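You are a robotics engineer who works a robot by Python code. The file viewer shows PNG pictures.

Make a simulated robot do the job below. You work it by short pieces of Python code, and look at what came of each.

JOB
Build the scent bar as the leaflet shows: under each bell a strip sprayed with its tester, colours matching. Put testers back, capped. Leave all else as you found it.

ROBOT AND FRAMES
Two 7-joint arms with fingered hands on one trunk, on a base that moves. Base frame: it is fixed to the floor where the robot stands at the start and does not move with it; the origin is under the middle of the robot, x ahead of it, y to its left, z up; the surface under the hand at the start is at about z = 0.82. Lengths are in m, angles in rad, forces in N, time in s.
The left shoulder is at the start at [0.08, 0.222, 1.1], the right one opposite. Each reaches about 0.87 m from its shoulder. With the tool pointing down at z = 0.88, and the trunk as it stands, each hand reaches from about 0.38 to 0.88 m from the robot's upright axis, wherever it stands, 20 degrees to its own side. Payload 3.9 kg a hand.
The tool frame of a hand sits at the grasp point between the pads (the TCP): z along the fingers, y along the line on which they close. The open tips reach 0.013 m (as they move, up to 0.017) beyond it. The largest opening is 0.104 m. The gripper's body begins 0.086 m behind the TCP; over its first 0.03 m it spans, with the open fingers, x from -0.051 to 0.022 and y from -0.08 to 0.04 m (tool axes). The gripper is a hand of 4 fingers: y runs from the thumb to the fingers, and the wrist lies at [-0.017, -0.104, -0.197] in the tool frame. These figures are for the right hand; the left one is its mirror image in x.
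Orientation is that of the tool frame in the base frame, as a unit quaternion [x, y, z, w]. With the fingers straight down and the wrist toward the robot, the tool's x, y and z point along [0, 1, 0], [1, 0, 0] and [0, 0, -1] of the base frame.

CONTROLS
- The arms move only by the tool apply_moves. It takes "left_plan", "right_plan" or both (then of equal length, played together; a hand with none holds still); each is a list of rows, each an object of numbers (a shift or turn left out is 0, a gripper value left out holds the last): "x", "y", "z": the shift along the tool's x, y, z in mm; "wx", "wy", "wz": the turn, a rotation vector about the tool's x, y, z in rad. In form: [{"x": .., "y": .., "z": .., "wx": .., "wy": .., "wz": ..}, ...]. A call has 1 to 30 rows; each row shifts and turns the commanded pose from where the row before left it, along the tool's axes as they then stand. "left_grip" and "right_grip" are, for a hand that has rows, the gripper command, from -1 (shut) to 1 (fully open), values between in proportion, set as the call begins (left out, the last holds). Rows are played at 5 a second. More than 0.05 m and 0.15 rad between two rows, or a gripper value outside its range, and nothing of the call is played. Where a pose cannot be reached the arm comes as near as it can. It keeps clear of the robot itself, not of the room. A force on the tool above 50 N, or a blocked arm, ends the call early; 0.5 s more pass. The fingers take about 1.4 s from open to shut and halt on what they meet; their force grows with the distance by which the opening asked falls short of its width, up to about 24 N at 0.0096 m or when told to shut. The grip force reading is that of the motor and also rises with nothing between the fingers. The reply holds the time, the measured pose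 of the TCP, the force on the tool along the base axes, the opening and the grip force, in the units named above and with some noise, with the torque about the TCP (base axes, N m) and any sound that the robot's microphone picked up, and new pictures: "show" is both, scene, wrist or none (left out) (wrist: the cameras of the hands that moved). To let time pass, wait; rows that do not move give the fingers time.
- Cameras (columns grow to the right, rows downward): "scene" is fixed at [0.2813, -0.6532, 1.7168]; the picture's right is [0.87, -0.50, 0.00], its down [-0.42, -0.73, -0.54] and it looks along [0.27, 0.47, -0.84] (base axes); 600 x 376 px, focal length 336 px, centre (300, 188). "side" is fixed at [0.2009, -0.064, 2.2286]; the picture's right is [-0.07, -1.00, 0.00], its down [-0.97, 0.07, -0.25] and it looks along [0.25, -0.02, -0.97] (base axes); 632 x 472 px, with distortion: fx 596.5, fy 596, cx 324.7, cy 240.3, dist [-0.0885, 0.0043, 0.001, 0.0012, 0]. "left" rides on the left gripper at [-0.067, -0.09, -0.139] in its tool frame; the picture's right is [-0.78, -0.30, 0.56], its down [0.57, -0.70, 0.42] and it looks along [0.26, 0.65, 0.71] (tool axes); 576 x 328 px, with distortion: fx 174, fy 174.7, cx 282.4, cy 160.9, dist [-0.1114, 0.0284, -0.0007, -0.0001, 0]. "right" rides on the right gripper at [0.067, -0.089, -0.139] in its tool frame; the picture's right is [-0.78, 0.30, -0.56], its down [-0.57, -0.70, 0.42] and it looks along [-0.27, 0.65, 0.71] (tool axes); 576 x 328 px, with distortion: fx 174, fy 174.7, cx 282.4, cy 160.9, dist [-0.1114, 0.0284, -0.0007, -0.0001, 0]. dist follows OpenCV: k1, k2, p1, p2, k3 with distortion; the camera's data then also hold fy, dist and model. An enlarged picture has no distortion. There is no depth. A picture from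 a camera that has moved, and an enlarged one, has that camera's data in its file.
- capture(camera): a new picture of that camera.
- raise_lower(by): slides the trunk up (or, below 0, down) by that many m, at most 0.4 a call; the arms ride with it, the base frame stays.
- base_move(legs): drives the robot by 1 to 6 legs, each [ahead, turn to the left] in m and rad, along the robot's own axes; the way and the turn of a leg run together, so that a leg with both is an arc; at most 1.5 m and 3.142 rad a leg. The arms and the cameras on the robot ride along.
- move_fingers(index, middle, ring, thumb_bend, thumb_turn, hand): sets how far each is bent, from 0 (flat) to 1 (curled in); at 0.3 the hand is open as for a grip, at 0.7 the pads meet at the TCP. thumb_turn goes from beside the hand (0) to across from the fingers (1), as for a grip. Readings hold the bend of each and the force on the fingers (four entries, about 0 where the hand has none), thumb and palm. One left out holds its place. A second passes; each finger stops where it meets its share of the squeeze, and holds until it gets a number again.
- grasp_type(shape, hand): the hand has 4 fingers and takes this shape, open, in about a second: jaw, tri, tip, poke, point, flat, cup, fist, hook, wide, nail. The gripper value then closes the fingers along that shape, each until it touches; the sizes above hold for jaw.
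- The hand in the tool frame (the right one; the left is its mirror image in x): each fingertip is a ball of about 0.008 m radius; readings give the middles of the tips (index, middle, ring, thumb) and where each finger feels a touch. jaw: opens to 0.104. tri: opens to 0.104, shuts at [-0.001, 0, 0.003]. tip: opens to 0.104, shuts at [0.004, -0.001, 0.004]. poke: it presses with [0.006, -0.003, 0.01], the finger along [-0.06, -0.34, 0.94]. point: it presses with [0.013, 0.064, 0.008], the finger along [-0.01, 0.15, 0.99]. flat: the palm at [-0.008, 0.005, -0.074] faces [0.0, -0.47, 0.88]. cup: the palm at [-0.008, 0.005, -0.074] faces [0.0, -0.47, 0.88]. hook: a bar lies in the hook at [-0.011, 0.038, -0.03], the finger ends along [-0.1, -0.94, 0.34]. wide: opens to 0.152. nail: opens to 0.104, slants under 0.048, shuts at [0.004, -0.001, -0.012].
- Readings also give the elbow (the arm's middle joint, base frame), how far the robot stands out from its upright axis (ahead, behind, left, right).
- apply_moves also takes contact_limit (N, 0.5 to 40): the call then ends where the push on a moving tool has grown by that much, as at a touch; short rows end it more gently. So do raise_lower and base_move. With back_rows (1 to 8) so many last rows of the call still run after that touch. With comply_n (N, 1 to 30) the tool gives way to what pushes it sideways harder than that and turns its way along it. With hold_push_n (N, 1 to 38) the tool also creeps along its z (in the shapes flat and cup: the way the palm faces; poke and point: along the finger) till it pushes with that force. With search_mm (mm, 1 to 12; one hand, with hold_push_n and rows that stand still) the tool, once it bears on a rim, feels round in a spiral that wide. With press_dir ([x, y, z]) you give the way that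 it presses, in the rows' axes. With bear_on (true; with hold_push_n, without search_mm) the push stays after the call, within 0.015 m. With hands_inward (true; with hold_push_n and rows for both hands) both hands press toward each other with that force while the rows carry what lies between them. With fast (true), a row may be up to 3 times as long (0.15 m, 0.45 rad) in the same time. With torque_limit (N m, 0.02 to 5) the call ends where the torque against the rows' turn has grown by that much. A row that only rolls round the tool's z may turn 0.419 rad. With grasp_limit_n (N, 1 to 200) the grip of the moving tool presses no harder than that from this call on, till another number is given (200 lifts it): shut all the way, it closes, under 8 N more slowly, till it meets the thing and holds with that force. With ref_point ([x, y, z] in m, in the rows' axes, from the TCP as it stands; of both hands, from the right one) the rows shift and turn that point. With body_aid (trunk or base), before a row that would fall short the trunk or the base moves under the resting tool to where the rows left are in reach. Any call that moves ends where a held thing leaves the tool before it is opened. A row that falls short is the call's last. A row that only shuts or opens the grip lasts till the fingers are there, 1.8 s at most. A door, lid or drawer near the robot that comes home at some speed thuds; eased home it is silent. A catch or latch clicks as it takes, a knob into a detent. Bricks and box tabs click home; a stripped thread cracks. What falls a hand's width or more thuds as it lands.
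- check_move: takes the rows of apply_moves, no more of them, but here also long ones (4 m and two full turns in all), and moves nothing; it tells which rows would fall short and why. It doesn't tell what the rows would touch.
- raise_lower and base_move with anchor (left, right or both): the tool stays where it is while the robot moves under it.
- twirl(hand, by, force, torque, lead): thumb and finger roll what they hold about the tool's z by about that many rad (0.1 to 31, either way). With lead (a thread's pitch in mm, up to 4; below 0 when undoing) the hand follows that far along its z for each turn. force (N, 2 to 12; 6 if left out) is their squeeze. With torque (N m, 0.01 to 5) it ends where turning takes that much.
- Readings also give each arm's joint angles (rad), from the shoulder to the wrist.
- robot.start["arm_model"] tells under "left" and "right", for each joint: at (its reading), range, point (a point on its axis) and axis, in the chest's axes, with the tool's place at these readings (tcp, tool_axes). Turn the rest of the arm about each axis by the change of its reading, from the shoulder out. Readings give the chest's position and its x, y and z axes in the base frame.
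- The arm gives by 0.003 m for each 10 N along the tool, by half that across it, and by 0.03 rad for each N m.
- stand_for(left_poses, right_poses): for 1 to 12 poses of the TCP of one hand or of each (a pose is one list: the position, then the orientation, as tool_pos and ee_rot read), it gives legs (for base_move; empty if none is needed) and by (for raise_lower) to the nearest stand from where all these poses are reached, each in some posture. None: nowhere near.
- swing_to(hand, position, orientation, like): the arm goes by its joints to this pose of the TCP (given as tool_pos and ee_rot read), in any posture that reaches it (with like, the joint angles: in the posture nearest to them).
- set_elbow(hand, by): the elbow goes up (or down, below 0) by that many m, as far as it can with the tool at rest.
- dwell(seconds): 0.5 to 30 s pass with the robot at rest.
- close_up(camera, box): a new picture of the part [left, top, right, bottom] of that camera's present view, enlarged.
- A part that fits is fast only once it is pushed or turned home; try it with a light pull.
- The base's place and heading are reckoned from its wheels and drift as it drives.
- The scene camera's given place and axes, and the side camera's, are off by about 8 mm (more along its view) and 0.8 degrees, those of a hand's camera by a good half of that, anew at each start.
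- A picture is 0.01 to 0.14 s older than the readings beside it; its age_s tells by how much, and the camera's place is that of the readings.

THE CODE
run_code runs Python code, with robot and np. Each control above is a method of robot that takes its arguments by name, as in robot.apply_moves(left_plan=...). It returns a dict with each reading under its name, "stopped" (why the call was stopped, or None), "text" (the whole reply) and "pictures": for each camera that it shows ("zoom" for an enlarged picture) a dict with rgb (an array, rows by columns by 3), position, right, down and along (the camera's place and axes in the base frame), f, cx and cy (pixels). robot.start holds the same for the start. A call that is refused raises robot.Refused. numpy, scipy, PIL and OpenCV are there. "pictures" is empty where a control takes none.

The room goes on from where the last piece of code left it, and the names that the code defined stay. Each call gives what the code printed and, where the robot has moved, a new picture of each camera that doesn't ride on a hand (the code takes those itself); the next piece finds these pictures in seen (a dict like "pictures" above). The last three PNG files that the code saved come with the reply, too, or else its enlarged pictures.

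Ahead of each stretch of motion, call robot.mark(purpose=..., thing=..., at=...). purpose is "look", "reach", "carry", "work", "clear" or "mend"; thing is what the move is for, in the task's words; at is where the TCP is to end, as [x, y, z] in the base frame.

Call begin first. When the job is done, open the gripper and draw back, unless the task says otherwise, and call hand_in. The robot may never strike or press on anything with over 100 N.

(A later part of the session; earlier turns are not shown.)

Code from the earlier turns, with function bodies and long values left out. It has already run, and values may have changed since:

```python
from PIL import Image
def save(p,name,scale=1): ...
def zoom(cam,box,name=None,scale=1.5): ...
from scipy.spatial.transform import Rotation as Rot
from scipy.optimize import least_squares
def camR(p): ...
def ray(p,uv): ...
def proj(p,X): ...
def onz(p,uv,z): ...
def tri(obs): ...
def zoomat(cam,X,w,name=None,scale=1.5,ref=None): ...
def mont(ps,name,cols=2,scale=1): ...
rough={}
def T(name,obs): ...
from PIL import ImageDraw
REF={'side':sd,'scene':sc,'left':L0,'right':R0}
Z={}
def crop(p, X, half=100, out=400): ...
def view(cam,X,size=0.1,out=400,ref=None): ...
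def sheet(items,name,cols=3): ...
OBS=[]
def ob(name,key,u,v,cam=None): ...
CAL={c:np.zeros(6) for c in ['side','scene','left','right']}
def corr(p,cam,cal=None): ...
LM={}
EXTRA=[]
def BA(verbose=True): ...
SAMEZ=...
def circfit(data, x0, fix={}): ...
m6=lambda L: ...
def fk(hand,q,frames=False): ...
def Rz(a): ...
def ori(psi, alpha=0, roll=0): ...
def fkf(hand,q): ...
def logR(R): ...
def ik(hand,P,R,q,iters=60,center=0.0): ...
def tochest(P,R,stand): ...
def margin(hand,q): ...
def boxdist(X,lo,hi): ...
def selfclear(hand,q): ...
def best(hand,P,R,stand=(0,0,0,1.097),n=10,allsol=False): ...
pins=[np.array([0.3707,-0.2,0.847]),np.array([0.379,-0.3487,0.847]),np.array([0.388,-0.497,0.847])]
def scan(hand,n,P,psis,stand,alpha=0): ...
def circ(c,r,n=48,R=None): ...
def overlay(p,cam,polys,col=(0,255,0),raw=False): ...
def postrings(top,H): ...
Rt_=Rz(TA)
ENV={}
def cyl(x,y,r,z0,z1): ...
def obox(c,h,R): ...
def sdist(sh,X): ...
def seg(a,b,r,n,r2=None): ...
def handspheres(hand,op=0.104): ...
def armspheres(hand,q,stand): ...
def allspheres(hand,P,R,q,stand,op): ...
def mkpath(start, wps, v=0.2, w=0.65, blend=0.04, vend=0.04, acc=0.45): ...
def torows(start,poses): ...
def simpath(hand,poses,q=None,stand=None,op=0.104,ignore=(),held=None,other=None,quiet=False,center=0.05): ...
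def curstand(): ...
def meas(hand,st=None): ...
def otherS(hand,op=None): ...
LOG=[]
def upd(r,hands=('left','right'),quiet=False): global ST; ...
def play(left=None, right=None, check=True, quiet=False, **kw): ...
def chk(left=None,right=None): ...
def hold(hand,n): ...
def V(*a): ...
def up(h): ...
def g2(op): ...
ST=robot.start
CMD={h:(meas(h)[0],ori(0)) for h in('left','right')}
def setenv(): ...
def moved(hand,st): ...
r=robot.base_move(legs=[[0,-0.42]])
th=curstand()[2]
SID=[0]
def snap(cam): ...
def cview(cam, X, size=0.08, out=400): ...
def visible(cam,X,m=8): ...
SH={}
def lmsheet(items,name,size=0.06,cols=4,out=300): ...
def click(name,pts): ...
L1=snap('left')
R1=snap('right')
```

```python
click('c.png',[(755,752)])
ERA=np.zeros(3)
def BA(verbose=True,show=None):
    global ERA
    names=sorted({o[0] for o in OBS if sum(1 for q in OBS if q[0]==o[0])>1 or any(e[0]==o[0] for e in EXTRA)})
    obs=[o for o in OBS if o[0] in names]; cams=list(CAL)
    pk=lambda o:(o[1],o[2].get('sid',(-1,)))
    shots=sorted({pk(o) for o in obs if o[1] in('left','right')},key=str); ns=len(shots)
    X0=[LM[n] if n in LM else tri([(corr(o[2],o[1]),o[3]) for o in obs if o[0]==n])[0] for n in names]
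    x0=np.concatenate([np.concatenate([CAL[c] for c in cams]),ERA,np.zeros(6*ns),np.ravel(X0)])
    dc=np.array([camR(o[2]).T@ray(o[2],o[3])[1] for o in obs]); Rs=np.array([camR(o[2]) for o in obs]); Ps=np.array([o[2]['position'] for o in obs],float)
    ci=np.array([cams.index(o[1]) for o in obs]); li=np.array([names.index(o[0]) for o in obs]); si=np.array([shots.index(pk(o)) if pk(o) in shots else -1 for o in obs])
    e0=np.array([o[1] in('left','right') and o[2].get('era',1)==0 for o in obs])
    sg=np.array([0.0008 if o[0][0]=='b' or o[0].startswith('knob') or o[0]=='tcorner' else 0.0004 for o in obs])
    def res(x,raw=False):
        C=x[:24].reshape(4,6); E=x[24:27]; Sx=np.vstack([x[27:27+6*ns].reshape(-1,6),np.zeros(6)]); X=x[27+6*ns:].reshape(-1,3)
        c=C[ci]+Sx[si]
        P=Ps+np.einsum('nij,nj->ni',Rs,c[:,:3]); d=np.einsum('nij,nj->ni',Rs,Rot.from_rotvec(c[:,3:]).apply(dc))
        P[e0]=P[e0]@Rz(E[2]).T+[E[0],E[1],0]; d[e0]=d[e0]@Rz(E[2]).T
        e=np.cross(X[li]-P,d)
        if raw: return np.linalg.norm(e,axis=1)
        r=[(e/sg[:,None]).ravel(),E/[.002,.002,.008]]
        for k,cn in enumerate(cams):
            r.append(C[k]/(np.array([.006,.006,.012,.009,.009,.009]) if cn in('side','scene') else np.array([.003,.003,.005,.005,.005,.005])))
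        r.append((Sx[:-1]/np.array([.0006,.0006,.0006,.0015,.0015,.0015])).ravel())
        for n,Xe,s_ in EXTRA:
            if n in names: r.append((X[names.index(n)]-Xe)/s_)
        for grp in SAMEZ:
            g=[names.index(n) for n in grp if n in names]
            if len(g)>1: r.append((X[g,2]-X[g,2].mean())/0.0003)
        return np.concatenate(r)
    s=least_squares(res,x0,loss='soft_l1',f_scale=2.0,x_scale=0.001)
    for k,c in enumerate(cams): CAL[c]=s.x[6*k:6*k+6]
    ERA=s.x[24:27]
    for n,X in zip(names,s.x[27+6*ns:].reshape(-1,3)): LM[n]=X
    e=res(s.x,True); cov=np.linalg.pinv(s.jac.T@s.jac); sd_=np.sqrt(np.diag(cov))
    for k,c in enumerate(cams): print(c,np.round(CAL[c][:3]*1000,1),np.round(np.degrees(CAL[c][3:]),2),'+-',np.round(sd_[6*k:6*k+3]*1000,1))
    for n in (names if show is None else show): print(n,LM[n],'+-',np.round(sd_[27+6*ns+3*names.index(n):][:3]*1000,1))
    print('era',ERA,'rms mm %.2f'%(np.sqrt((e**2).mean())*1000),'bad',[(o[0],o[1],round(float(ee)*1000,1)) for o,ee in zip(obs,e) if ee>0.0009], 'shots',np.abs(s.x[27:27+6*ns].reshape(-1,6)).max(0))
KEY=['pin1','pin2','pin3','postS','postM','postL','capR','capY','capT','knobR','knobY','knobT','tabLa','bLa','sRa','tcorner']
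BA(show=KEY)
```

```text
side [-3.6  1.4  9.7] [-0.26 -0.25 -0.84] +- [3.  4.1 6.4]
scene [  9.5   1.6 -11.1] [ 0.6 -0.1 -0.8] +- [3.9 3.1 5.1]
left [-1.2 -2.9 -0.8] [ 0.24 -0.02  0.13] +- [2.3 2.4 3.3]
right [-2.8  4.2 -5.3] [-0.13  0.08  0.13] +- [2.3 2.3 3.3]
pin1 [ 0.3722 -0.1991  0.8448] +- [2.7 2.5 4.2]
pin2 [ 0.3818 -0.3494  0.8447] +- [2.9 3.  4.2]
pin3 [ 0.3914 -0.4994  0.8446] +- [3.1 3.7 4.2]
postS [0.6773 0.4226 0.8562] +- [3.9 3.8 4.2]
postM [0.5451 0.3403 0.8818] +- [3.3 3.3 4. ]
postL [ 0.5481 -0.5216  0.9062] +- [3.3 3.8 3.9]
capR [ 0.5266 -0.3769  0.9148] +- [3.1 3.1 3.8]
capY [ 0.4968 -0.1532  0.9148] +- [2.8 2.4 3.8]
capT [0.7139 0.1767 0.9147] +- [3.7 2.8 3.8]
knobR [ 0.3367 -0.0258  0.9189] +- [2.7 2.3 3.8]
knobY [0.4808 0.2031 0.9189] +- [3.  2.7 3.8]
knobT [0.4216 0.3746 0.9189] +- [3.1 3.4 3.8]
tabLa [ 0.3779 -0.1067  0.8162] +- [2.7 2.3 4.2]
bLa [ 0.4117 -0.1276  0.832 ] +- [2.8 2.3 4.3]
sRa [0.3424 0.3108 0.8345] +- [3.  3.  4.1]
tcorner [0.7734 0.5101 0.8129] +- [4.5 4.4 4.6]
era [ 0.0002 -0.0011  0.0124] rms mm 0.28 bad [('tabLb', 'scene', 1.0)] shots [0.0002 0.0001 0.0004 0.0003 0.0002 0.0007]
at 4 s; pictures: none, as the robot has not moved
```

```python
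ZT=0.814; 
def setenv():
    ENV['table']=obox([0.528,-0.058,ZT-0.03],[0.277,0.556,0.03],Rt_)
    ENV['wall']=obox([0.915,-0.05,1.2],[0.1,1.5,1.2],Rt_)
    ENV['lbox']=obox([0.713,-0.295,ZT+0.043],[0.112,0.23,0.043],Rt_)
    a=np.arctan2(0.27,0.158); ENV['leaflet']=obox([0.688,-0.297,1.035],[0.158,0.211,0.003],Rt_@Rot.from_rotvec([0,-a,0]).as_matrix())
    ENV['board']=obox([*LM['pin2'][:2],ZT+0.009],[0.044,0.219,0.009],Rt_)
    ENV['rail']=obox([0.326,0.203,ZT+0.011],[0.025,0.149,0.011],Rt_)
TA=np.radians(3.65); Rt_=Rz(TA); setenv()
for n in 'SML': p=LM['post'+n]; ENV['post'+n]=cyl(p[0],p[1],0.015,ZT,p[2])
for n in 'RYT':
    p=LM['knob'+n]; ENV['bell'+n]=cyl(p[0],p[1],0.055,ZT,ZT+0.075); ENV['knob'+n]=cyl(p[0],p[1],0.012,ZT,p[2])
    p=LM['cap'+n]; ENV['bot'+n]=cyl(p[0],p[1],0.025,ZT,ZT+0.063); ENV['cap'+n]=cyl(p[0],p[1],0.0105,ZT,p[2])
def at(n,z): return V(LM[n][0],LM[n][1],z)
for psi,psi2 in [(-60,-70),(-40,-60),(-40,-40),(-20,-40),(-70,-90)]:
    g=at('postM',ZT+0.03); pp=at('pin1',ZT+0.048)
    ps=mkpath(CMD['left'],[(g+up(0.13),ori(psi)),(g,ori(psi))])+mkpath((g,ori(psi)),[(g+up(0.14),ori(psi)),(pp+up(0.12),ori(psi2)),(pp,ori(psi2))])
    print(psi,psi2,end=' '); simpath('left',ps,op=0.05,ignore=['postM','table','board'])
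    chk(left=mkpath(CMD['left'],[(g+up(0.13),ori(psi)),(g,ori(psi))]))
g=at('postL',ZT+0.035)
ps=mkpath(CMD['right'],[(g+up(0.13),ori(-60)),(g,ori(-60))]); simpath('right',ps,op=0.05,ignore=['postL']); chk(right=ps)
```

```text
-60 -70 left rows 36 ikerr 0.099 margin 0.03 self 0.125 dq 0.62 elbowz 1.01 [(27, 'dishR', 12, 'hand')] q [-1.12  2.54  0.77  2.41  0.3  -0.34  1.64]
check: every row is in reach
-40 -60 left rows 36 ikerr 0.102 margin 0.03 self 0.126 dq 0.32 elbowz 0.99 [(27, 'bellT', 12, 'hand'), (31, 'dishR', 12, 'hand')] q [-1.12  2.54  0.78  2.44  0.31 -0.44  1.77]
check: every row is in reach
-40 -40 left rows 36 ikerr 0.114 margin 0.03 self 0.122 dq 0.60 elbowz 0.99 [(27, 'bellT', 12, 'hand'), (31, 'dishR', 12, 'hand')] q [-1.12  2.54  0.8   2.48  0.41 -0.62  1.99]
check: every row is in reach
-20 -40 left rows 36 ikerr 0.114 margin 0.03 self 0.122 dq 0.62 elbowz 0.98 [(22, 'bellT', 12, 'hand')] q [-1.12  2.54  0.8   2.48  0.41 -0.62  1.99]
check: every row is in reach
-70 -90 left rows 36 ikerr 0.098 margin 0.03 self 0.128 dq 0.48 elbowz 1.03 [(27, 'dishR', 12, 'hand')] q [-1.12  2.54  0.83  2.42  0.8  -0.2   0.9 ]
check: every row is in reach
right rows 13 ikerr 0.000 margin 0.45 self 0.148 dq 0.14 elbowz 1.18 [(24, 'table', 12, 'hand'), (30, 'lbox', 12, 'hand')] q [ 1.33  0.9  -1.5   1.11 -2.11  1.05 -1.78]
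check: every row is in reach
at 4 s; pictures: scene, side
```

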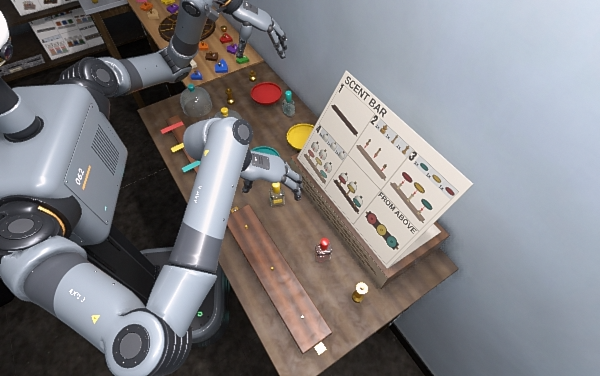

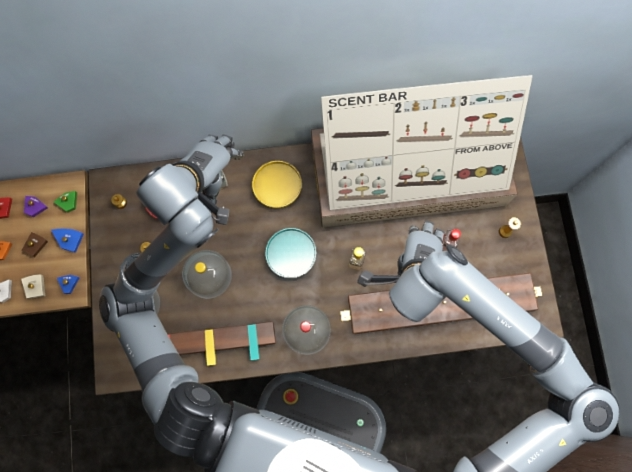

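```python
for psi,psi2 in [(-60,-70),(-40,-60),(-40,-40),(-20,-40),(-70,-90)]:
    g=at('postM',ZT+0.03); pp=at('pin1',ZT+0.048)
    ps=mkpath(CMD['left'],[(g+up(0.13),ori(psi)),(g,ori(psi))])+mkpath((g,ori(psi)),[(g+up(0.14),ori(psi)),(V(0.52,0.0,0.99),ori((psi+psi2)/2)),(pp+up(0.12),ori(psi2)),(pp,ori(psi2))])
    gr=at('postL',ZT+0.135); pr=mkpath(CMD['right'],[(gr,ori(-60))])
    print(psi,psi2,end=' '); simpath('left',ps,op=0.05,ignore=['postM','table','board']); chk(left=ps,right=pr)
for psi in [-90,-60,-30]:
    for n,P in [('postM',g),('pin1',pp),('pin3',at('pin3',0.86))]:
        print(psi,n,[(round(m,2),np.round(q,1).tolist()) for m,q in best('left',P,ori(psi),curstand(),12,True)[:3]])
```

```text
-60 -70 left rows 37 ikerr 0.000 margin 0.03 self 0.125 dq 0.29 elbowz 0.99 [(27, 'dishR', 12, 'hand')] q [ 0.56  0.7  -1.08  2.27  0.45 -1.24  0.65]
check: every row is in reach
-40 -60 left rows 37 ikerr 0.000 margin 0.03 self 0.098 dq 0.38 elbowz 0.95 [(27, 'bellT', 12, 'hand'), (31, 'dishR', 12, 'hand')] q [ 0.44  0.57 -1.03  2.26  0.27 -1.39  0.72]
check: every row is in reach
-40 -40 left rows 37 ikerr 0.114 margin 0.03 self 0.123 dq 0.42 elbowz 0.99 [(27, 'bellT', 12, 'hand'), (31, 'dishR', 12, 'hand')] q [-1.12  2.54  0.8   2.48  0.41 -0.62  1.99]
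check: every row is in reach
-20 -40 left rows 37 ikerr 0.114 margin 0.03 self 0.123 dq 0.69 elbowz 0.98 [(22, 'bellT', 12, 'hand')] q [-1.12  2.54  0.8   2.48  0.41 -0.62  1.99]
check: every row is in reach
-70 -90 left rows 37 ikerr 0.000 margin 0.09 self 0.139 dq 0.21 elbowz 1.03 [(27, 'dishR', 12, 'hand')] q [ 0.68  0.8  -1.09  2.25  0.79 -1.06  0.3 ]
check: every row is in reach
-90 postM [(np.float64(0.73), [-0.3, 1.8, -0.5, 1.4, -0.3, 1.0, 1.0]), (np.float64(0.7), [-0.4, 1.4, 0.1, 1.3, -1.0, 1.3, 1.3]), (np.float64(0.68), [-0.4, 1.3, 0.1, 1.3, -1.0, 1.3, 1.3])]
-90 pin1 [(np.float64(0.3), [2.1, 0.6, -2.3, 1.9, -2.1, 0.0, -2.1]), (np.float64(0.3), [2.1, 0.6, -2.3, 1.9, -2.1, 0.0, -2.1]), (np.float64(0.29), [0.4, 0.5, -0.8, 2.2, 0.7, -1.3, 0.0])]
-90 pin3 [(np.float64(0.29), [1.5, -0.1, -1.5, 0.9, 1.4, -0.7, 0.2]), (np.float64(0.28), [1.4, -0.1, -1.4, 0.9, 1.3, -0.8, 0.1]), (np.float64(0.27), [1.4, -0.1, -1.3, 0.9, 1.2, -0.8, 0.1])]
-60 postM [(np.float64(0.63), [-0.5, 0.9, 0.6, 1.9, 1.5, -1.3, -0.9]), (np.float64(0.63), [-0.5, 0.9, 0.6, 1.9, 1.5, -1.3, -0.9]), (np.float64(0.63), [-0.5, 0.9, 0.6, 1.9, 1.5, -1.3, -0.9])]
-60 pin1 [(np.float64(0.31), [0.2, 0.2, -0.8, 2.2, 0.1, -1.5, 0.4]), (np.float64(0.3), [0.2, 0.3, -0.9, 2.2, 0.1, -1.5, 0.4]), (np.float64(0.29), [0.2, 0.3, -0.9, 2.2, 0.1, -1.5, 0.5])]
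-60 pin3 [(np.float64(0.29), [1.5, -0.1, -1.6, 1.0, 1.0, -0.8, 1.1]), (np.float64(0.27), [1.4, -0.1, -1.5, 1.0, 0.9, -0.9, 1.0]), (np.float64(0.27), [1.4, -0.1, -1.5, 1.0, 0.9, -0.9, 1.0])]
-30 postM [(np.float64(0.61), [-0.4, 0.6, 0.8, 1.7, -2.0, 1.3, 2.4]), (np.float64(0.43), [-0.4, 0.5, 0.6, 2.1, 1.0, -1.4, -0.4]), (np.float64(0.42), [-0.5, 0.6, 0.6, 2.1, 1.0, -1.3, -0.4])]
-30 pin1 [(np.float64(0.48), [1.8, 0.6, -1.8, 2.0, -2.2, 1.1, -1.2]), (np.float64(0.31), [0.5, 0.5, -1.2, 2.2, 0.0, -1.7, 1.3])]
-30 pin3 [(np.float64(0.08), [1.5, -0.3, -1.6, 0.8, 0.9, -1.1, 1.5]), (np.float64(0.08), [1.5, -0.3, -1.6, 0.8, 0.9, -1.1, 1.5]), (np.float64(0.08), [1.5, -0.3, -1.6, 0.8, 0.9, -1.1, 1.5])]
at 4 s; pictures: scene, side
```

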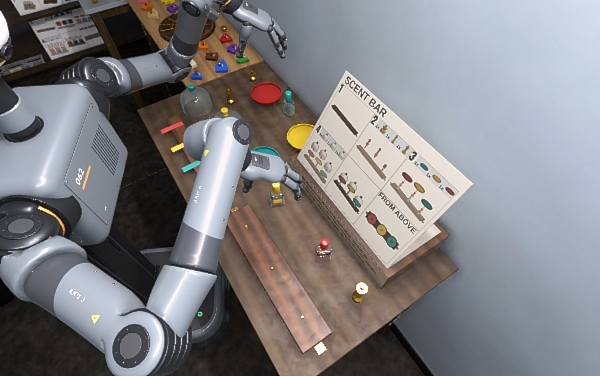

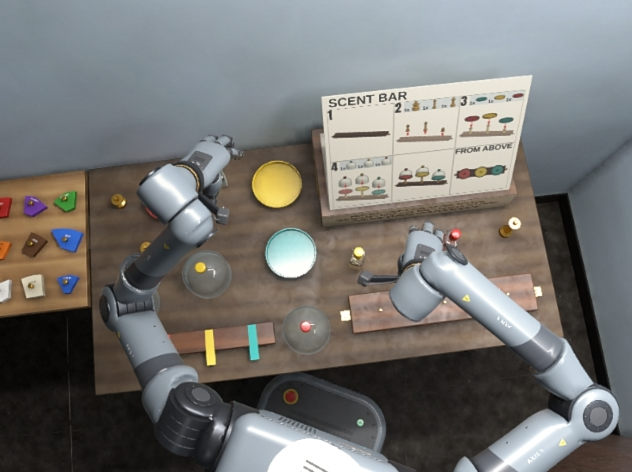

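```python
hl=at('postM',LM['postM'][2]+0.035); hr=at('postL',LM['postL'][2]+0.035)
pl=mkpath(CMD['left'],[(hl+up(0.06),ori(-70)),(hl,ori(-70))]); pr=mkpath(CMD['right'],[(hr+V(-0.01,0.01,0.05),ori(-62)),(hr,ori(-62))])
simpath('left',pl); simpath('right',pr)
robot.mark(purpose='reach',thing='tall post (right hand) and middle post (left hand)',at=hr.tolist())
r=play(left=pl,right=pr,left_grip=g2(0.055),right_grip=g2(0.055))
print(r['left_fingertips'],r['right_fingertips'])
L1=snap('left');R1=snap('right'); mont([L1,R1],'a.png',1,2)
lmsheet([(n,'right') for n in ['postL','capR','capY','pin1','pin2','pin3','screwR','tabRa']],'b.png')
lmsheet([(n,'left') for n in ['postM','postS','capT','capY','knobY','knobT','knobR','sRa','sYa','sTa','sRc','sYc']],'c.png')
```

```text
left rows 11 ikerr 0.000 margin 0.12 self 0.171 dq 0.20 elbowz 1.04 [] q [-0.44  0.99  0.69  1.88  1.68 -1.52 -0.94]
right rows 11 ikerr 0.000 margin 0.44 self 0.152 dq 0.14 elbowz 1.21 [] q [ 1.42  0.99 -1.41  1.2  -2.06  1.22 -1.84]
t 6.2 stopped: None {"left joints allow a turn about the tool's z of": [2.443, -2.269], "right joints allow a turn about the tool's z of": [1.047, -0.873]}
  left [0.5445 0.3404 0.9166] dcmd [-0.6  0.1 -0.2] [0. 0. 0.] F [1.2, -1.0, -0.6] T [0.02, -0.03, -0.01] op 0.0547 gf 0.0 ff [0.0, 0.0, 0.0, 0.0, 0.0, 0.0] 
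     q [-0.342, 0.885, 0.716, 1.892, 1.573, -1.646, -0.927] elbow [0.1884, 0.4168, 1.0156] chestz 1.1774
  right [ 0.5464 -0.522   0.9425] dcmd [-1.7 -0.4  1.3] [0.3 0.2 0.1] F [0.2, -0.2, -0.2] T [-0.01, 0.03, -0.01] op 0.055 gf 0.0 ff [0.0, 0.0, 0.0, 0.1, 0.0, 0.0] 
     q [1.194, 0.942, -1.012, 1.213, -2.293, 1.367, -1.941] elbow [0.145, -0.4836, 1.1648] chestz 1.1774
[[-0.01, 0.0343, 0.005], [0.0114, 0.0346, 0.004], [0.0335, 0.0356, 0.0007], [0.0, -0.036, 0.0026]] [[0.0097, 0.0349, 0.0045], [-0.0106, 0.035, 0.0042], [-0.0332, 0.0355, -0.0005], [0.0002, -0.0358, 0.003]]
at 6 s; pictures: scene, side, a.png, b.png, c.png
```

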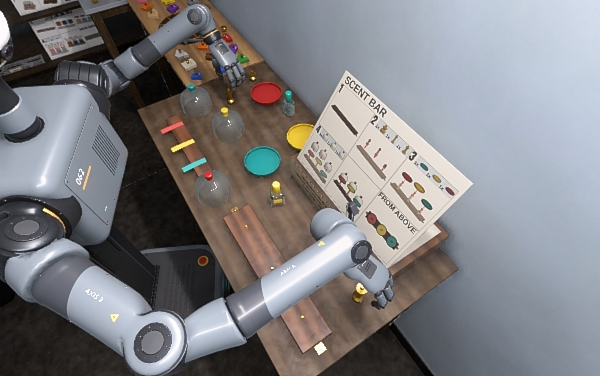

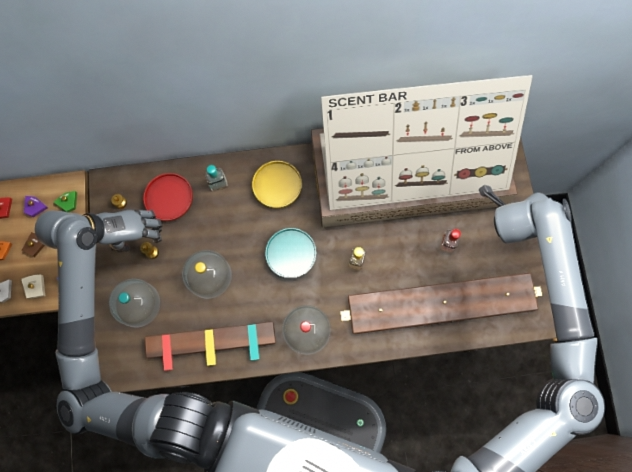

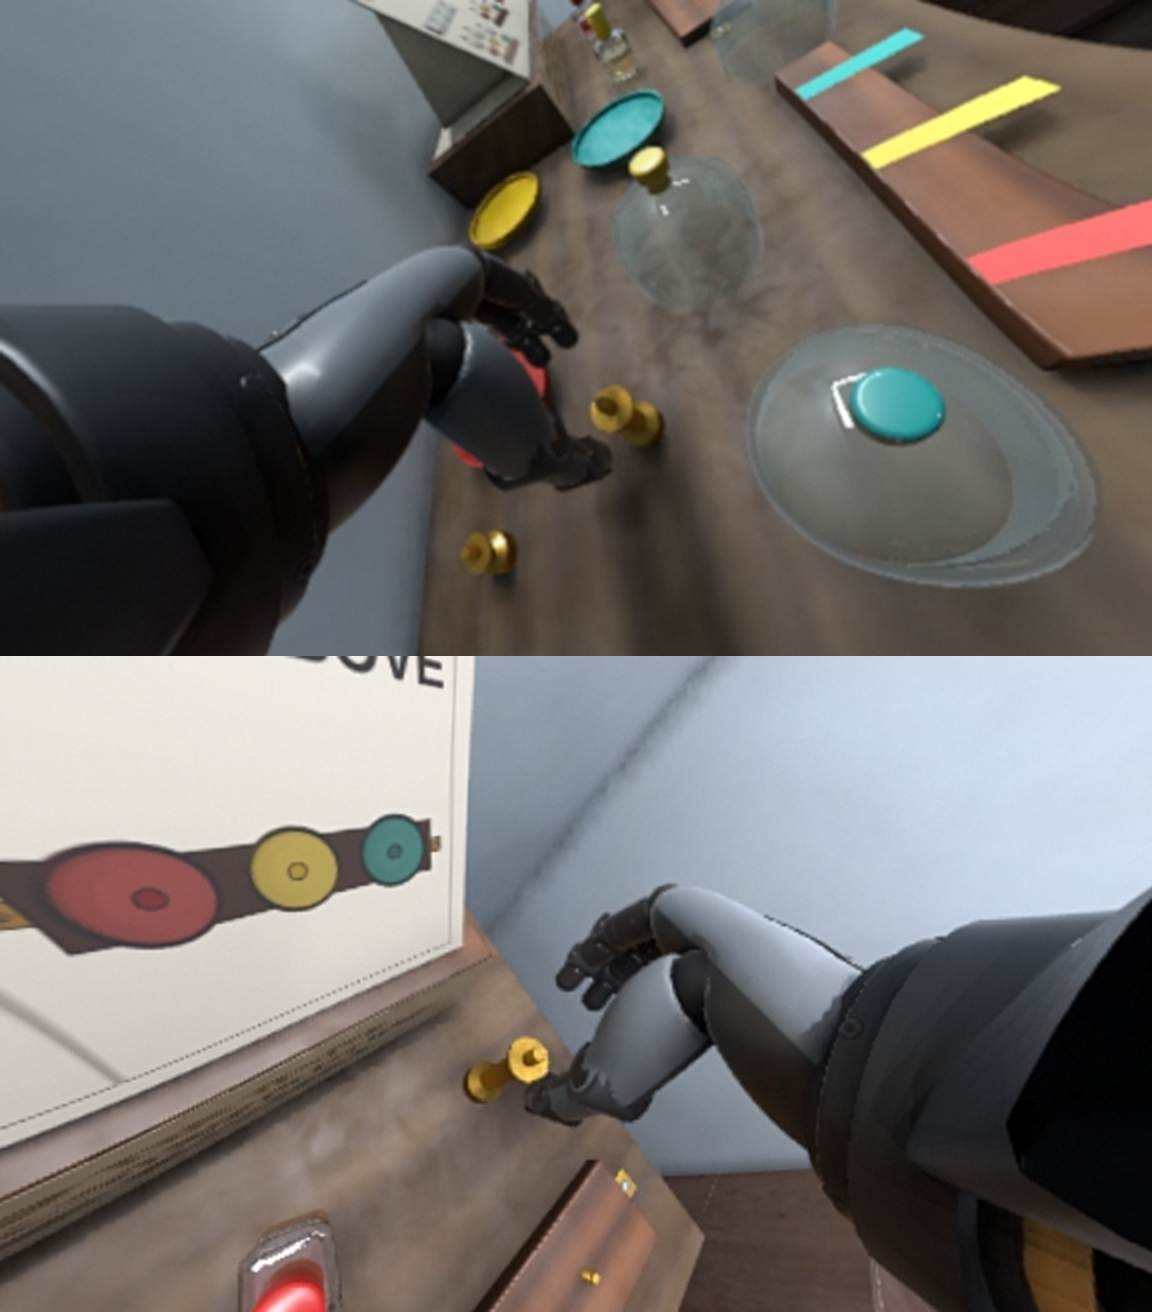

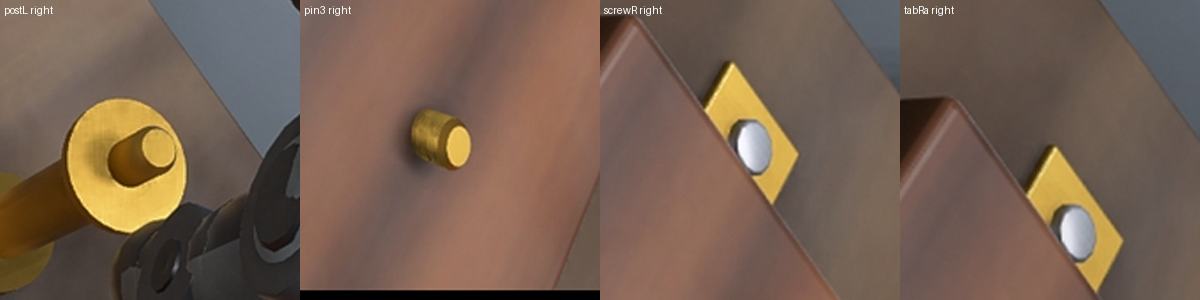

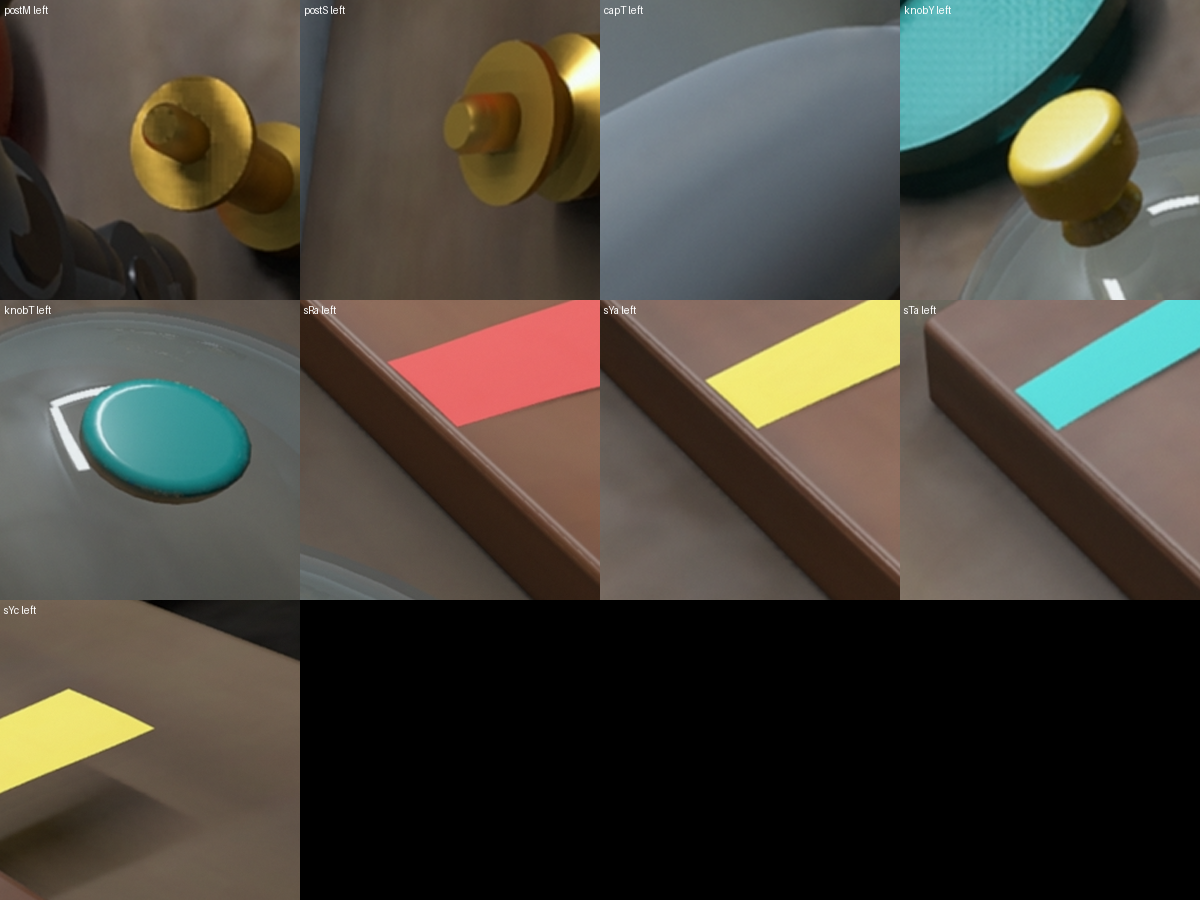

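```python
click('b.png',[(157,146),(459,146),(753,146),('tabRa',731,62),('tabRb',798,154),('bRa',638,25)])
click('c.png',[(160,124),(457,131),(1064,134),(166,434),(458,427),('sRb',388,362),(757,428),('sYb',706,381),(1057,430),('sTb',1016,390),(154,728),('sYd',69,689)])
BA(show=KEY)
ims=[]
for h in('left','right'):
    P,R=meas(h); tips=np.array(ST[h+'_fingertips'])@R.T+P
    v=cview(h,P,0.11,600); q=corr(v,h)
    polys=[]
    for t in tips:
        d=t-q['position']; d/=np.linalg.norm(d); a=np.cross(d,[0,0,1]); a/=np.linalg.norm(a); polys.append(circ(t,0.008,R=np.c_[a,np.cross(d,a),d]))
    v['rgb']=np.clip(255*(v['rgb']/255.)**0.6,0,255).astype(np.uint8)
    ims.append(overlay(v,h,polys+[P]))
P,R=meas('left')
for c in('side','scene'):
    snap(c); v=cview(c,P+R@V(0,-0.03,-0.06),0.28,600); X,rr=handspheres('left',0.055); q=corr(v,c); polys=[]
    for t,r_ in zip(X@R.T+P,rr):
        d=t-q['position']; d/=np.linalg.norm(d); a=np.cross(d,[0,0,1]); a/=np.linalg.norm(a); polys.append(circ(t,r_,R=np.c_[a,np.cross(d,a),d]))
    ims.append(overlay(v,c,polys[::2]))
mont(ims,'a.png',2)
```

```text
side [-3.1  5.   9.4] [-0.22 -0.29 -1.01] +- [2.6 3.8 3.4]
scene [  7.4   1.  -11.4] [ 0.61 -0.17 -0.97] +- [2.3 2.3 2.9]
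left [-0.7 -1.1 -4.4] [ 0.23 -0.01 -0.02] +- [1.8 1.6 2.4]
right [-2.6  6.3 -8.7] [0.   0.1  0.03] +- [1.8 1.6 2.4]
pin1 [ 0.3694 -0.1986  0.8476] +- [1.2 1.1 3. ]
pin2 [ 0.3793 -0.3485  0.8475] +- [1.3 1.2 3. ]
pin3 [ 0.3893 -0.4983  0.8476] +- [1.4 1.3 2.9]
postS [0.6719 0.4227 0.8589] +- [1.4 1.4 3.1]
postM [0.54   0.3398 0.8848] +- [1.2 1.2 3. ]
postL [ 0.5459 -0.5199  0.9089] +- [1.3 1.4 3. ]
capR [ 0.5239 -0.3756  0.9175] +- [1.3 1.2 2.9]
capY [ 0.4935 -0.1524  0.9174] +- [1.1 1.1 2.9]
capT [0.7091 0.1775 0.9173] +- [1.2 1.2 3. ]
knobR [ 0.3334 -0.0256  0.9206] +- [1.2 1.2 3. ]
knobY [0.4765 0.2034 0.9205] +- [1.2 1.1 3. ]
knobT [0.4168 0.3746 0.9206] +- [1.3 1.3 3. ]
tabLa [ 0.3748 -0.1064  0.8188] +- [1.2 1.1 3. ]
bLa [ 0.4085 -0.1269  0.8353] +- [1.2 1.1 3. ]
sRa [0.3381 0.31   0.8372] +- [1.2 1.2 2.9]
tcorner [0.7674 0.5102 0.8157] +- [1.8 1.9 3.4]
era [-0.0002 -0.001   0.0135] rms mm 0.33 bad [('bLb', 'scene', 1.0), ('tabLb', 'scene', 1.0), ('bRa', 'right', 1.1)] shots [0.0002 0.0002 0.0006 0.0003 0.0004 0.0004]
at 6 s; pictures: a.png
```

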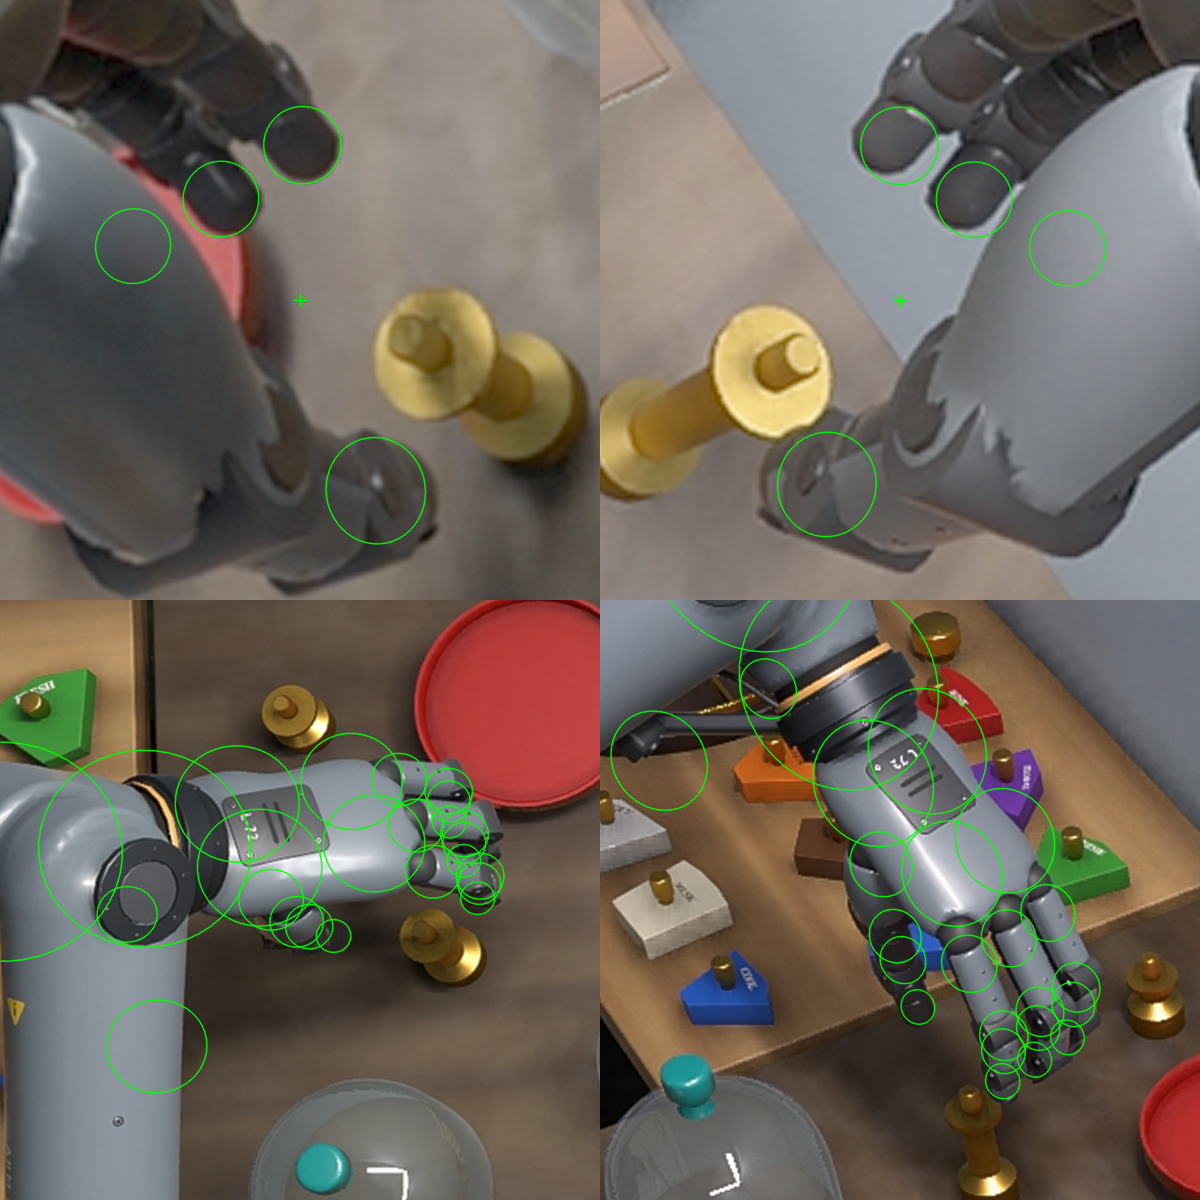

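```python
for h,pp_ in(('left',[(304,144),(223,199)]),('right',[(293,138),(368,193)])):
    P,R=meas(h); tips=np.array(ST[h+'_fingertips'])@R.T+P; v=cview(h,P,0.11,600)
    for i,uv in enumerate(pp_):
        n='tip%s%d'%(h,i); LM[n]=tips[i]; EXTRA.append((n,tips[i],0.0007)); OBS.append((n,h,{k:x for k,x in v.items() if k!='rgb'},uv))
BA(show=['pin1','pin2','pin3','postM','postL','tcorner','tabLa'])
```

```text
side [-3.   5.2  8.3] [-0.24 -0.3  -0.93] +- [2.5 3.8 1.7]
scene [  6.    1.1 -12.1] [ 0.63 -0.14 -0.89] +- [2.  1.9 1.4]
left [-1.1 -1.2 -5.4] [0.27 0.03 0.03] +- [0.8 0.8 1.5]
right [-2.   6.8 -9.9] [-0.03  0.13  0.1 ] +- [0.8 0.8 1.4]
pin1 [ 0.3685 -0.1983  0.8485] +- [0.7 0.9 1.3]
pin2 [ 0.3782 -0.3481  0.8484] +- [0.7 1.  1.3]
pin3 [ 0.3879 -0.4978  0.8484] +- [0.8 1.1 1.3]
postM [0.5398 0.34   0.8857] +- [0.9 0.9 1.3]
postL [ 0.5445 -0.5197  0.9097] +- [0.7 1.2 1.3]
tcorner [0.7675 0.5101 0.8166] +- [1.5 1.6 2.1]
tabLa [ 0.374  -0.106   0.8197] +- [0.7 0.8 1.3]
era [-0.     -0.0005  0.0136] rms mm 0.32 bad [('bLb', 'scene', 1.0), ('tabLb', 'scene', 1.0), ('bRa', 'right', 1.1)] shots [0.0002 0.0004 0.0007 0.0003 0.0004 0.0006]
at 6 s; pictures: 178_zoom.png, 179_zoom.png
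```

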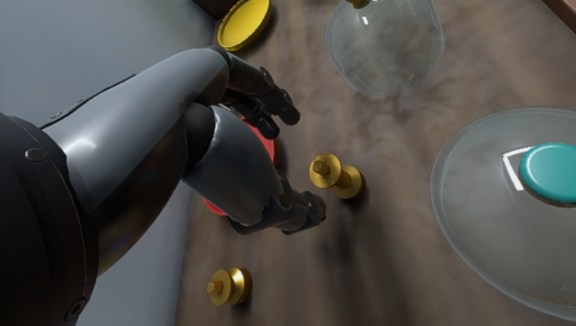

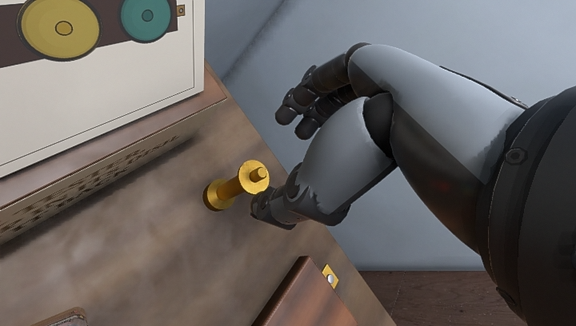

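```python
ZT=0.8177; TA=np.arctan2(LM['pin3'][0]-LM['pin1'][0],LM['pin1'][1]-LM['pin3'][1]); Rt_=Rz(TA); setenv(); print(np.degrees(TA))
def sync(h,k=0.5):
    P,R=meas(h); CMD[h]=(CMD[h][0]+k*(P-CMD[h][0]),Rot.from_rotvec(k*0.6*logR(R@CMD[h][1].T)).as_matrix()@CMD[h][1])
sync('left');sync('right')
def gp(h,c,R,off=(0.0015,0.001,0)):
    o=np.array(off,float)*([1,1,1] if h=='left' else [-1,1,1]); return c-R@o
gl=gp('left',at('postM',ZT+0.031),ori(-70)); gr=gp('right',at('postL',ZT+0.038),ori(-62))
pl=mkpath(CMD['left'],[(gl+up(0.05),ori(-70)),(gl,ori(-70))],v=0.1); pr=mkpath(CMD['right'],[(gr+up(0.07),ori(-62)),(gr,ori(-62))],v=0.1)
robot.mark(purpose='reach',thing='tall post (right hand) and middle post (left hand)',at=gr.tolist())
r=play(left=pl,right=pr)
if not r['stopped']:
    sync('left');sync('right')
    r=play(left=hold('left',1),right=hold('right',1),left_grip=-1,right_grip=-1)
    print(r['text'])
    snap('left');snap('right')
    def bright(v,g=0.7): v=dict(v); v['rgb']=np.clip(255*(v['rgb']/255.)**g,0,255).astype(np.uint8); return v
    def postrings(base,H,R=np.eye(3)): return [circ(np.array(base)+R@up(zz),r,R=R) for zz,r in [(0,.015),(.013,.015),(H-.012,.014),(H,.004)]]
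    mont([overlay(bright(cview('left',meas('left')[0],0.1,600)),'left',postrings(at('postM',ZT),0.067)),overlay(bright(cview('right',meas('right')[0],0.1,600)),'right',postrings(at('postL',ZT),0.092))],'a.png')
```

```text
3.7204616152926406
t 7.7 stopped: None {"left joints allow a turn about the tool's z of": [2.443, -5.061], "right joints allow a turn about the tool's z of": [0.873, -0.698]}
  left [0.5385 0.3408 0.848 ] dcmd [ 0.4  0.3 -0.7] [0. 0. 0.] F [-0.2, 0.1, -0.2] T [0.02, 0.01, -0.01] op 0.0547 gf 0.0 ff [0.1, 0.0, 0.0, 0.0, 0.1, 0.1] 
     q [-0.368, 0.801, 0.616, 1.85, 1.487, -1.548, -1.033] elbow [0.1702, 0.406, 0.9961] chestz 1.1774
  right [ 0.5456 -0.5174  0.8533] dcmd [ 0.3  0.7 -2.4] [ 0.1 -0.2  0.2] F [-0.3, 0.8, -0.3] T [0.0, 0.02, 0.0] op 0.055 gf 0.0 ff [0.0, 0.1, 0.0, 0.1, 0.1, 0.1] 
     q [1.101, 0.869, -1.079, 1.157, -2.372, 1.232, -1.854] elbow [0.1504, -0.4759, 1.1244] chestz 1.1774
t 10.2 stopped: None {'left_mean force': [0.13, -0.22, 0.73], 'left_touch': [[-0.0027, 0.0027, 0.005], [0.0066, 0.0074, 0.0102], None, [0.002, -0.0074, 0.003]], 'right_mean force': [0.24, -0.08, -0.04], 'right_touch': [[0.0041, 0.0067, 0.0041], [-0.0072, 0.0057, 0.0034], None, [-0.0013, -0.007, 0.0021]], "left joints allow a turn about the tool's z of": [2.443, -5.061], "right joints allow a turn about the tool's z of": [0.873, -0.698]}
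  left [0.5387 0.3402 0.8493] dcmd [ 0.4 -0.4  1. ] [-0.1 -0.1  0. ] F [0.0, -0.5, 2.4] T [-0.06, 0.0, 0.04] op 0.003 gf 13.2 ff [7.9, 5.9, 0.0, 0.0, 11.3, 0.0] 
     q [-0.368, 0.801, 0.618, 1.85, 1.489, -1.548, -1.033] elbow [0.1708, 0.4055, 0.9958] chestz 1.1774
  right [ 0.5454 -0.5177  0.8532] dcmd [-0.1  0.1 -1.3] [-0.1 -0.2  0.2] F [0.1, 0.7, -0.3] T [-0.02, 0.01, -0.02] op 0.0069 gf 16.9 ff [9.0, 6.0, 0.0, 0.0, 14.2, 0.0] 
     q [1.1, 0.871, -1.079, 1.159, -2.372, 1.232, -1.852] elbow [0.1504, -0.4759, 1.1244] chestz 1.1774
t: 10.2
left_tool_pos: [0.5387, 0.3402, 0.8493]
left_ee_rot: [0.985, 0.174, 0.001, 0.001]
left_ft_force: [0.0, -0.5, 2.4]
left_mean force: [0.13, -0.22, 0.73]
left_torque: [-0.06, 0.0, 0.04]
left_opening: 0.003
left_gripper_force: 13.2
left_shape: jaw
left_bend: [0.69, 0.67, 0.71, 0.66, 1.0]
left_finger forces: [7.9, 5.9, 0.0, 0.0, 11.3, 0.0]
left_fingertips: [[-0.0063, 0.0068, 0.0054], [0.0107, 0.0111, 0.0043], [0.0286, 0.0011, 0.0013], [0.0005, -0.0139, 0.0037]]
left_touch: [[-0.0027, 0.0027, 0.005], [0.0066, 0.0074, 0.0102], -, [0.002, -0.0074, 0.003]]
left_joint angles: [-0.368, 0.801, 0.618, 1.85, 1.489, -1.548, -1.033]
left_elbow: [0.1708, 0.4055, 0.9958]
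right_tool_pos: [0.5454, -0.5177, 0.8532]
right_ee_rot: [0.97, 0.244, 0.002, 0.001]
right_ft_force: [0.1, 0.7, -0.3]
right_mean force: [0.24, -0.08, -0.04]
right_torque: [-0.02, 0.01, -0.02]
right_opening: 0.0069
right_gripper_force: 16.9
right_shape: jaw
right_bend: [0.68, 0.68, 0.71, 0.66, 1.0]
right_finger forces: [9.0, 6.0, 0.0, 0.0, 14.2, 0.0]
right_fingertips: [[0.0074, 0.0099, 0.0036], [-0.0115, 0.0101, 0.004], [-0.0293, 0.0043, 0.0009], [-0.0001, -0.0136, 0.0015]]
right_touch: [[0.0041, 0.0067, 0.0041], [-0.0072, 0.0057, 0.0034], -, [-0.0013, -0.007, 0.0021]]
right_joint angles: [1.1, 0.871, -1.079, 1.159, -2.372, 1.232, -1.852]
right_elbow: [0.1504, -0.4759, 1.1244]
left joints allow a turn about the tool's z of: [2.443, -5.061]
right joints allow a turn about the tool's z of: [0.873, -0.698]
trunk travel left (down, up): [-0.63, 0.31]
robot x, y, heading: [-0.0009, 0.0024, -0.406]
stands out: [0.749, 0.242, 0.666, 0.448]
chest position: [-0.0005, 0.0007, 1.1774]
chest axes: [[0.9184, -0.3957, -0.0002], [0.3957, 0.9184, 0.0002], [0.0001, -0.0002, 1.0]]
at 10 s; pictures: scene, side, a.png
```

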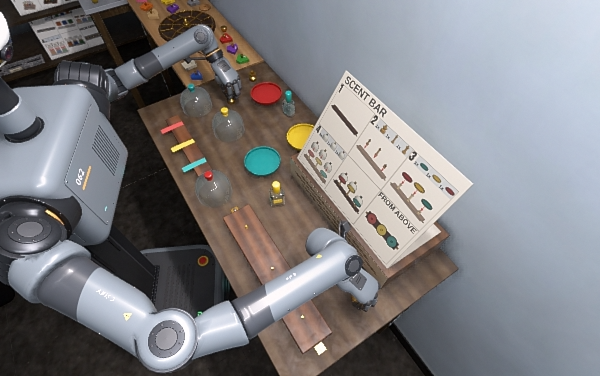

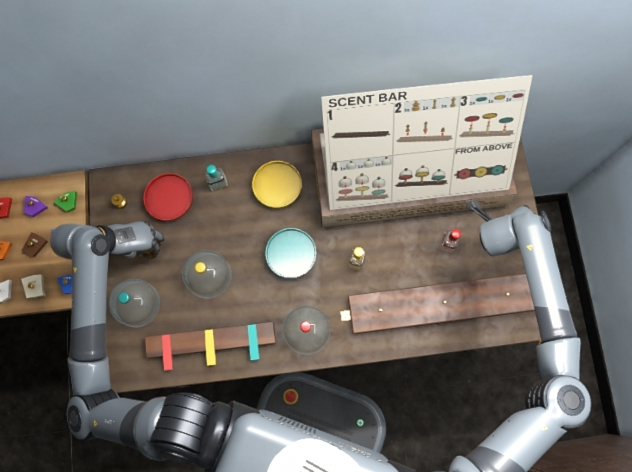

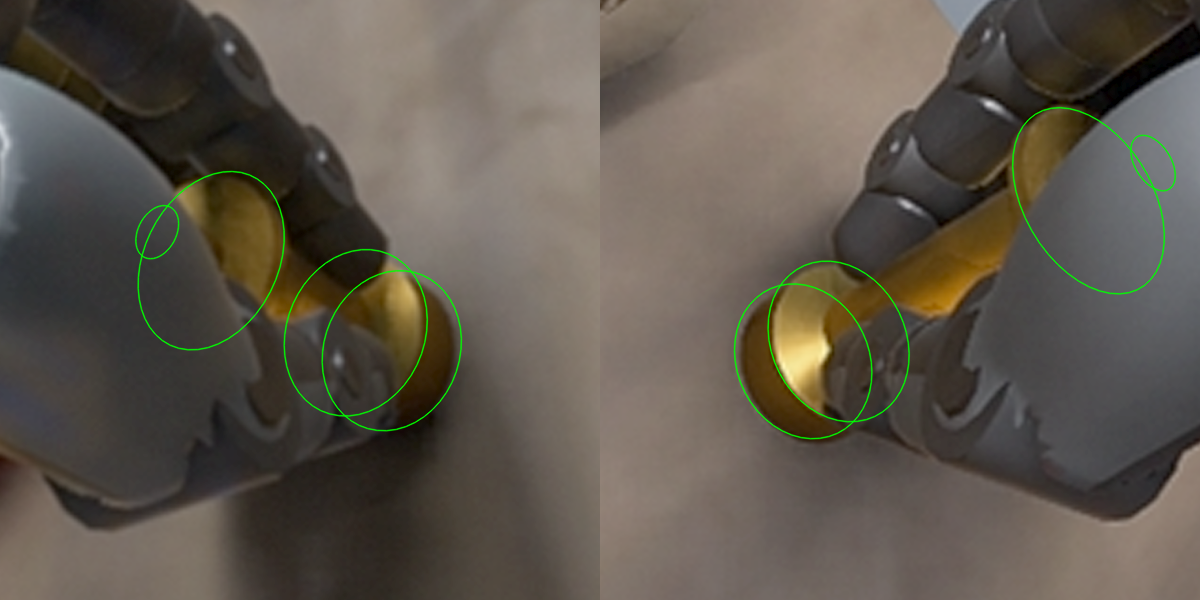

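```python
sync('left');sync('right')
HELD={}
def inhand(h,X,Ro=np.eye(3)):
    P,R=CMD[h]; HELD[h]=(R.T@(np.array(X)-P),R.T@Ro)
def poseFor(h,X,R): return (np.array(X)-R@HELD[h][0],R)
def heldpose(h,st=None):
    P,R=meas(h,st); return P+R@HELD[h][0],R@HELD[h][1]
def heldS(h,rings):
    X=[];r=[]
    for z,rad in rings:
        for p in circ([0,0,z],max(rad-0.003,0),13)[:-1]: X.append(HELD[h][0]+HELD[h][1]@p); r.append(0.003)
    return np.array(X),np.array(r)
inhand('left',at('postM',ZT)); inhand('right',at('postL',ZT)); print(HELD)
ZB=ZT+0.018
R=ori(-50); tgt=poseFor('right',at('pin2',LM['pin2'][2]+0.024),R)
pr=mkpath(CMD['right'],[(CMD['right'][0]+up(0.075),CMD['right'][1]),(tgt[0]+up(0.025),R),tgt],v=0.16)
ENV.pop('postL'); simpath('right',pr,op=0.01,held=heldS('right',[(0.003,0.015)]))
robot.mark(purpose='carry',thing='tall post to the middle pin',at=tgt[0].tolist())
r=play(right=pr); print(r['right_fingertips'])
snap('right'); X,Ro=heldpose('right')
v=bright(cview('right',X,0.08,700)); Z['cur']=v
mont([overlay(v,'right',postrings(X,0.092,Ro)+[circ(LM['pin2'],0.0028)])],'a.png',1)
lmsheet([(n,'right') for n in ['pin1','pin2','pin3','capR','capY','screwL','screwR','knobR']],'b.png')
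```

```text
{'left': (array([0.0011, 0.0008, 0.0311]), array([[ 0.9396,  0.3423,  0.0005],
       [ 0.3423, -0.9396,  0.0007],
       [ 0.0007, -0.0005, -1.    ]])), 'right': (array([-0.0018,  0.0013,  0.0361]), array([[ 0.8819,  0.4714,  0.0018],
       [ 0.4713, -0.8819,  0.0011],
       [ 0.0021, -0.0001, -1.    ]]))}
right rows 12 ikerr 0.000 margin 0.35 self 0.150 dq 0.14 elbowz 1.14 [(17, 'table', 0, 'held')] q [ 1.38  1.26 -1.46  2.15 -2.22  1.4  -1.37]
t 13.0 stopped: None {'left_touch': [[-0.0034, 0.0031, 0.005], [0.0066, 0.0081, 0.0092], None, [0.0016, -0.0079, 0.0032]], 'right_touch': [[0.0042, 0.0073, 0.0039], [-0.0075, 0.0061, 0.0035], None, [-0.0016, -0.0062, 0.0038]], "right joints allow a turn about the tool's z of": [4.887, -1.047]}
  right [ 0.3805 -0.3451  0.907 ] dcmd [ 1.7  0.9 -1.6] [-0.   0.1 -0. ] F [-1.0, 0.7, -1.0] T [-0.02, 0.0, -0.03] op 0.0047 gf 23.7 ff [12.8, 10.4, 0.1, 0.0, 19.2, 0.0] 
     q [1.002, 1.21, -1.052, 2.157, -2.347, 1.555, -1.515] elbow [0.0622, -0.5182, 1.1638] chestz 1.1797
[[0.0074, 0.0099, 0.0036], [-0.0115, 0.0101, 0.004], [-0.0293, 0.0043, 0.0009], [-0.0015, -0.0125, 0.0026]]
at 13 s; pictures: scene, side, a.png, b.png
```

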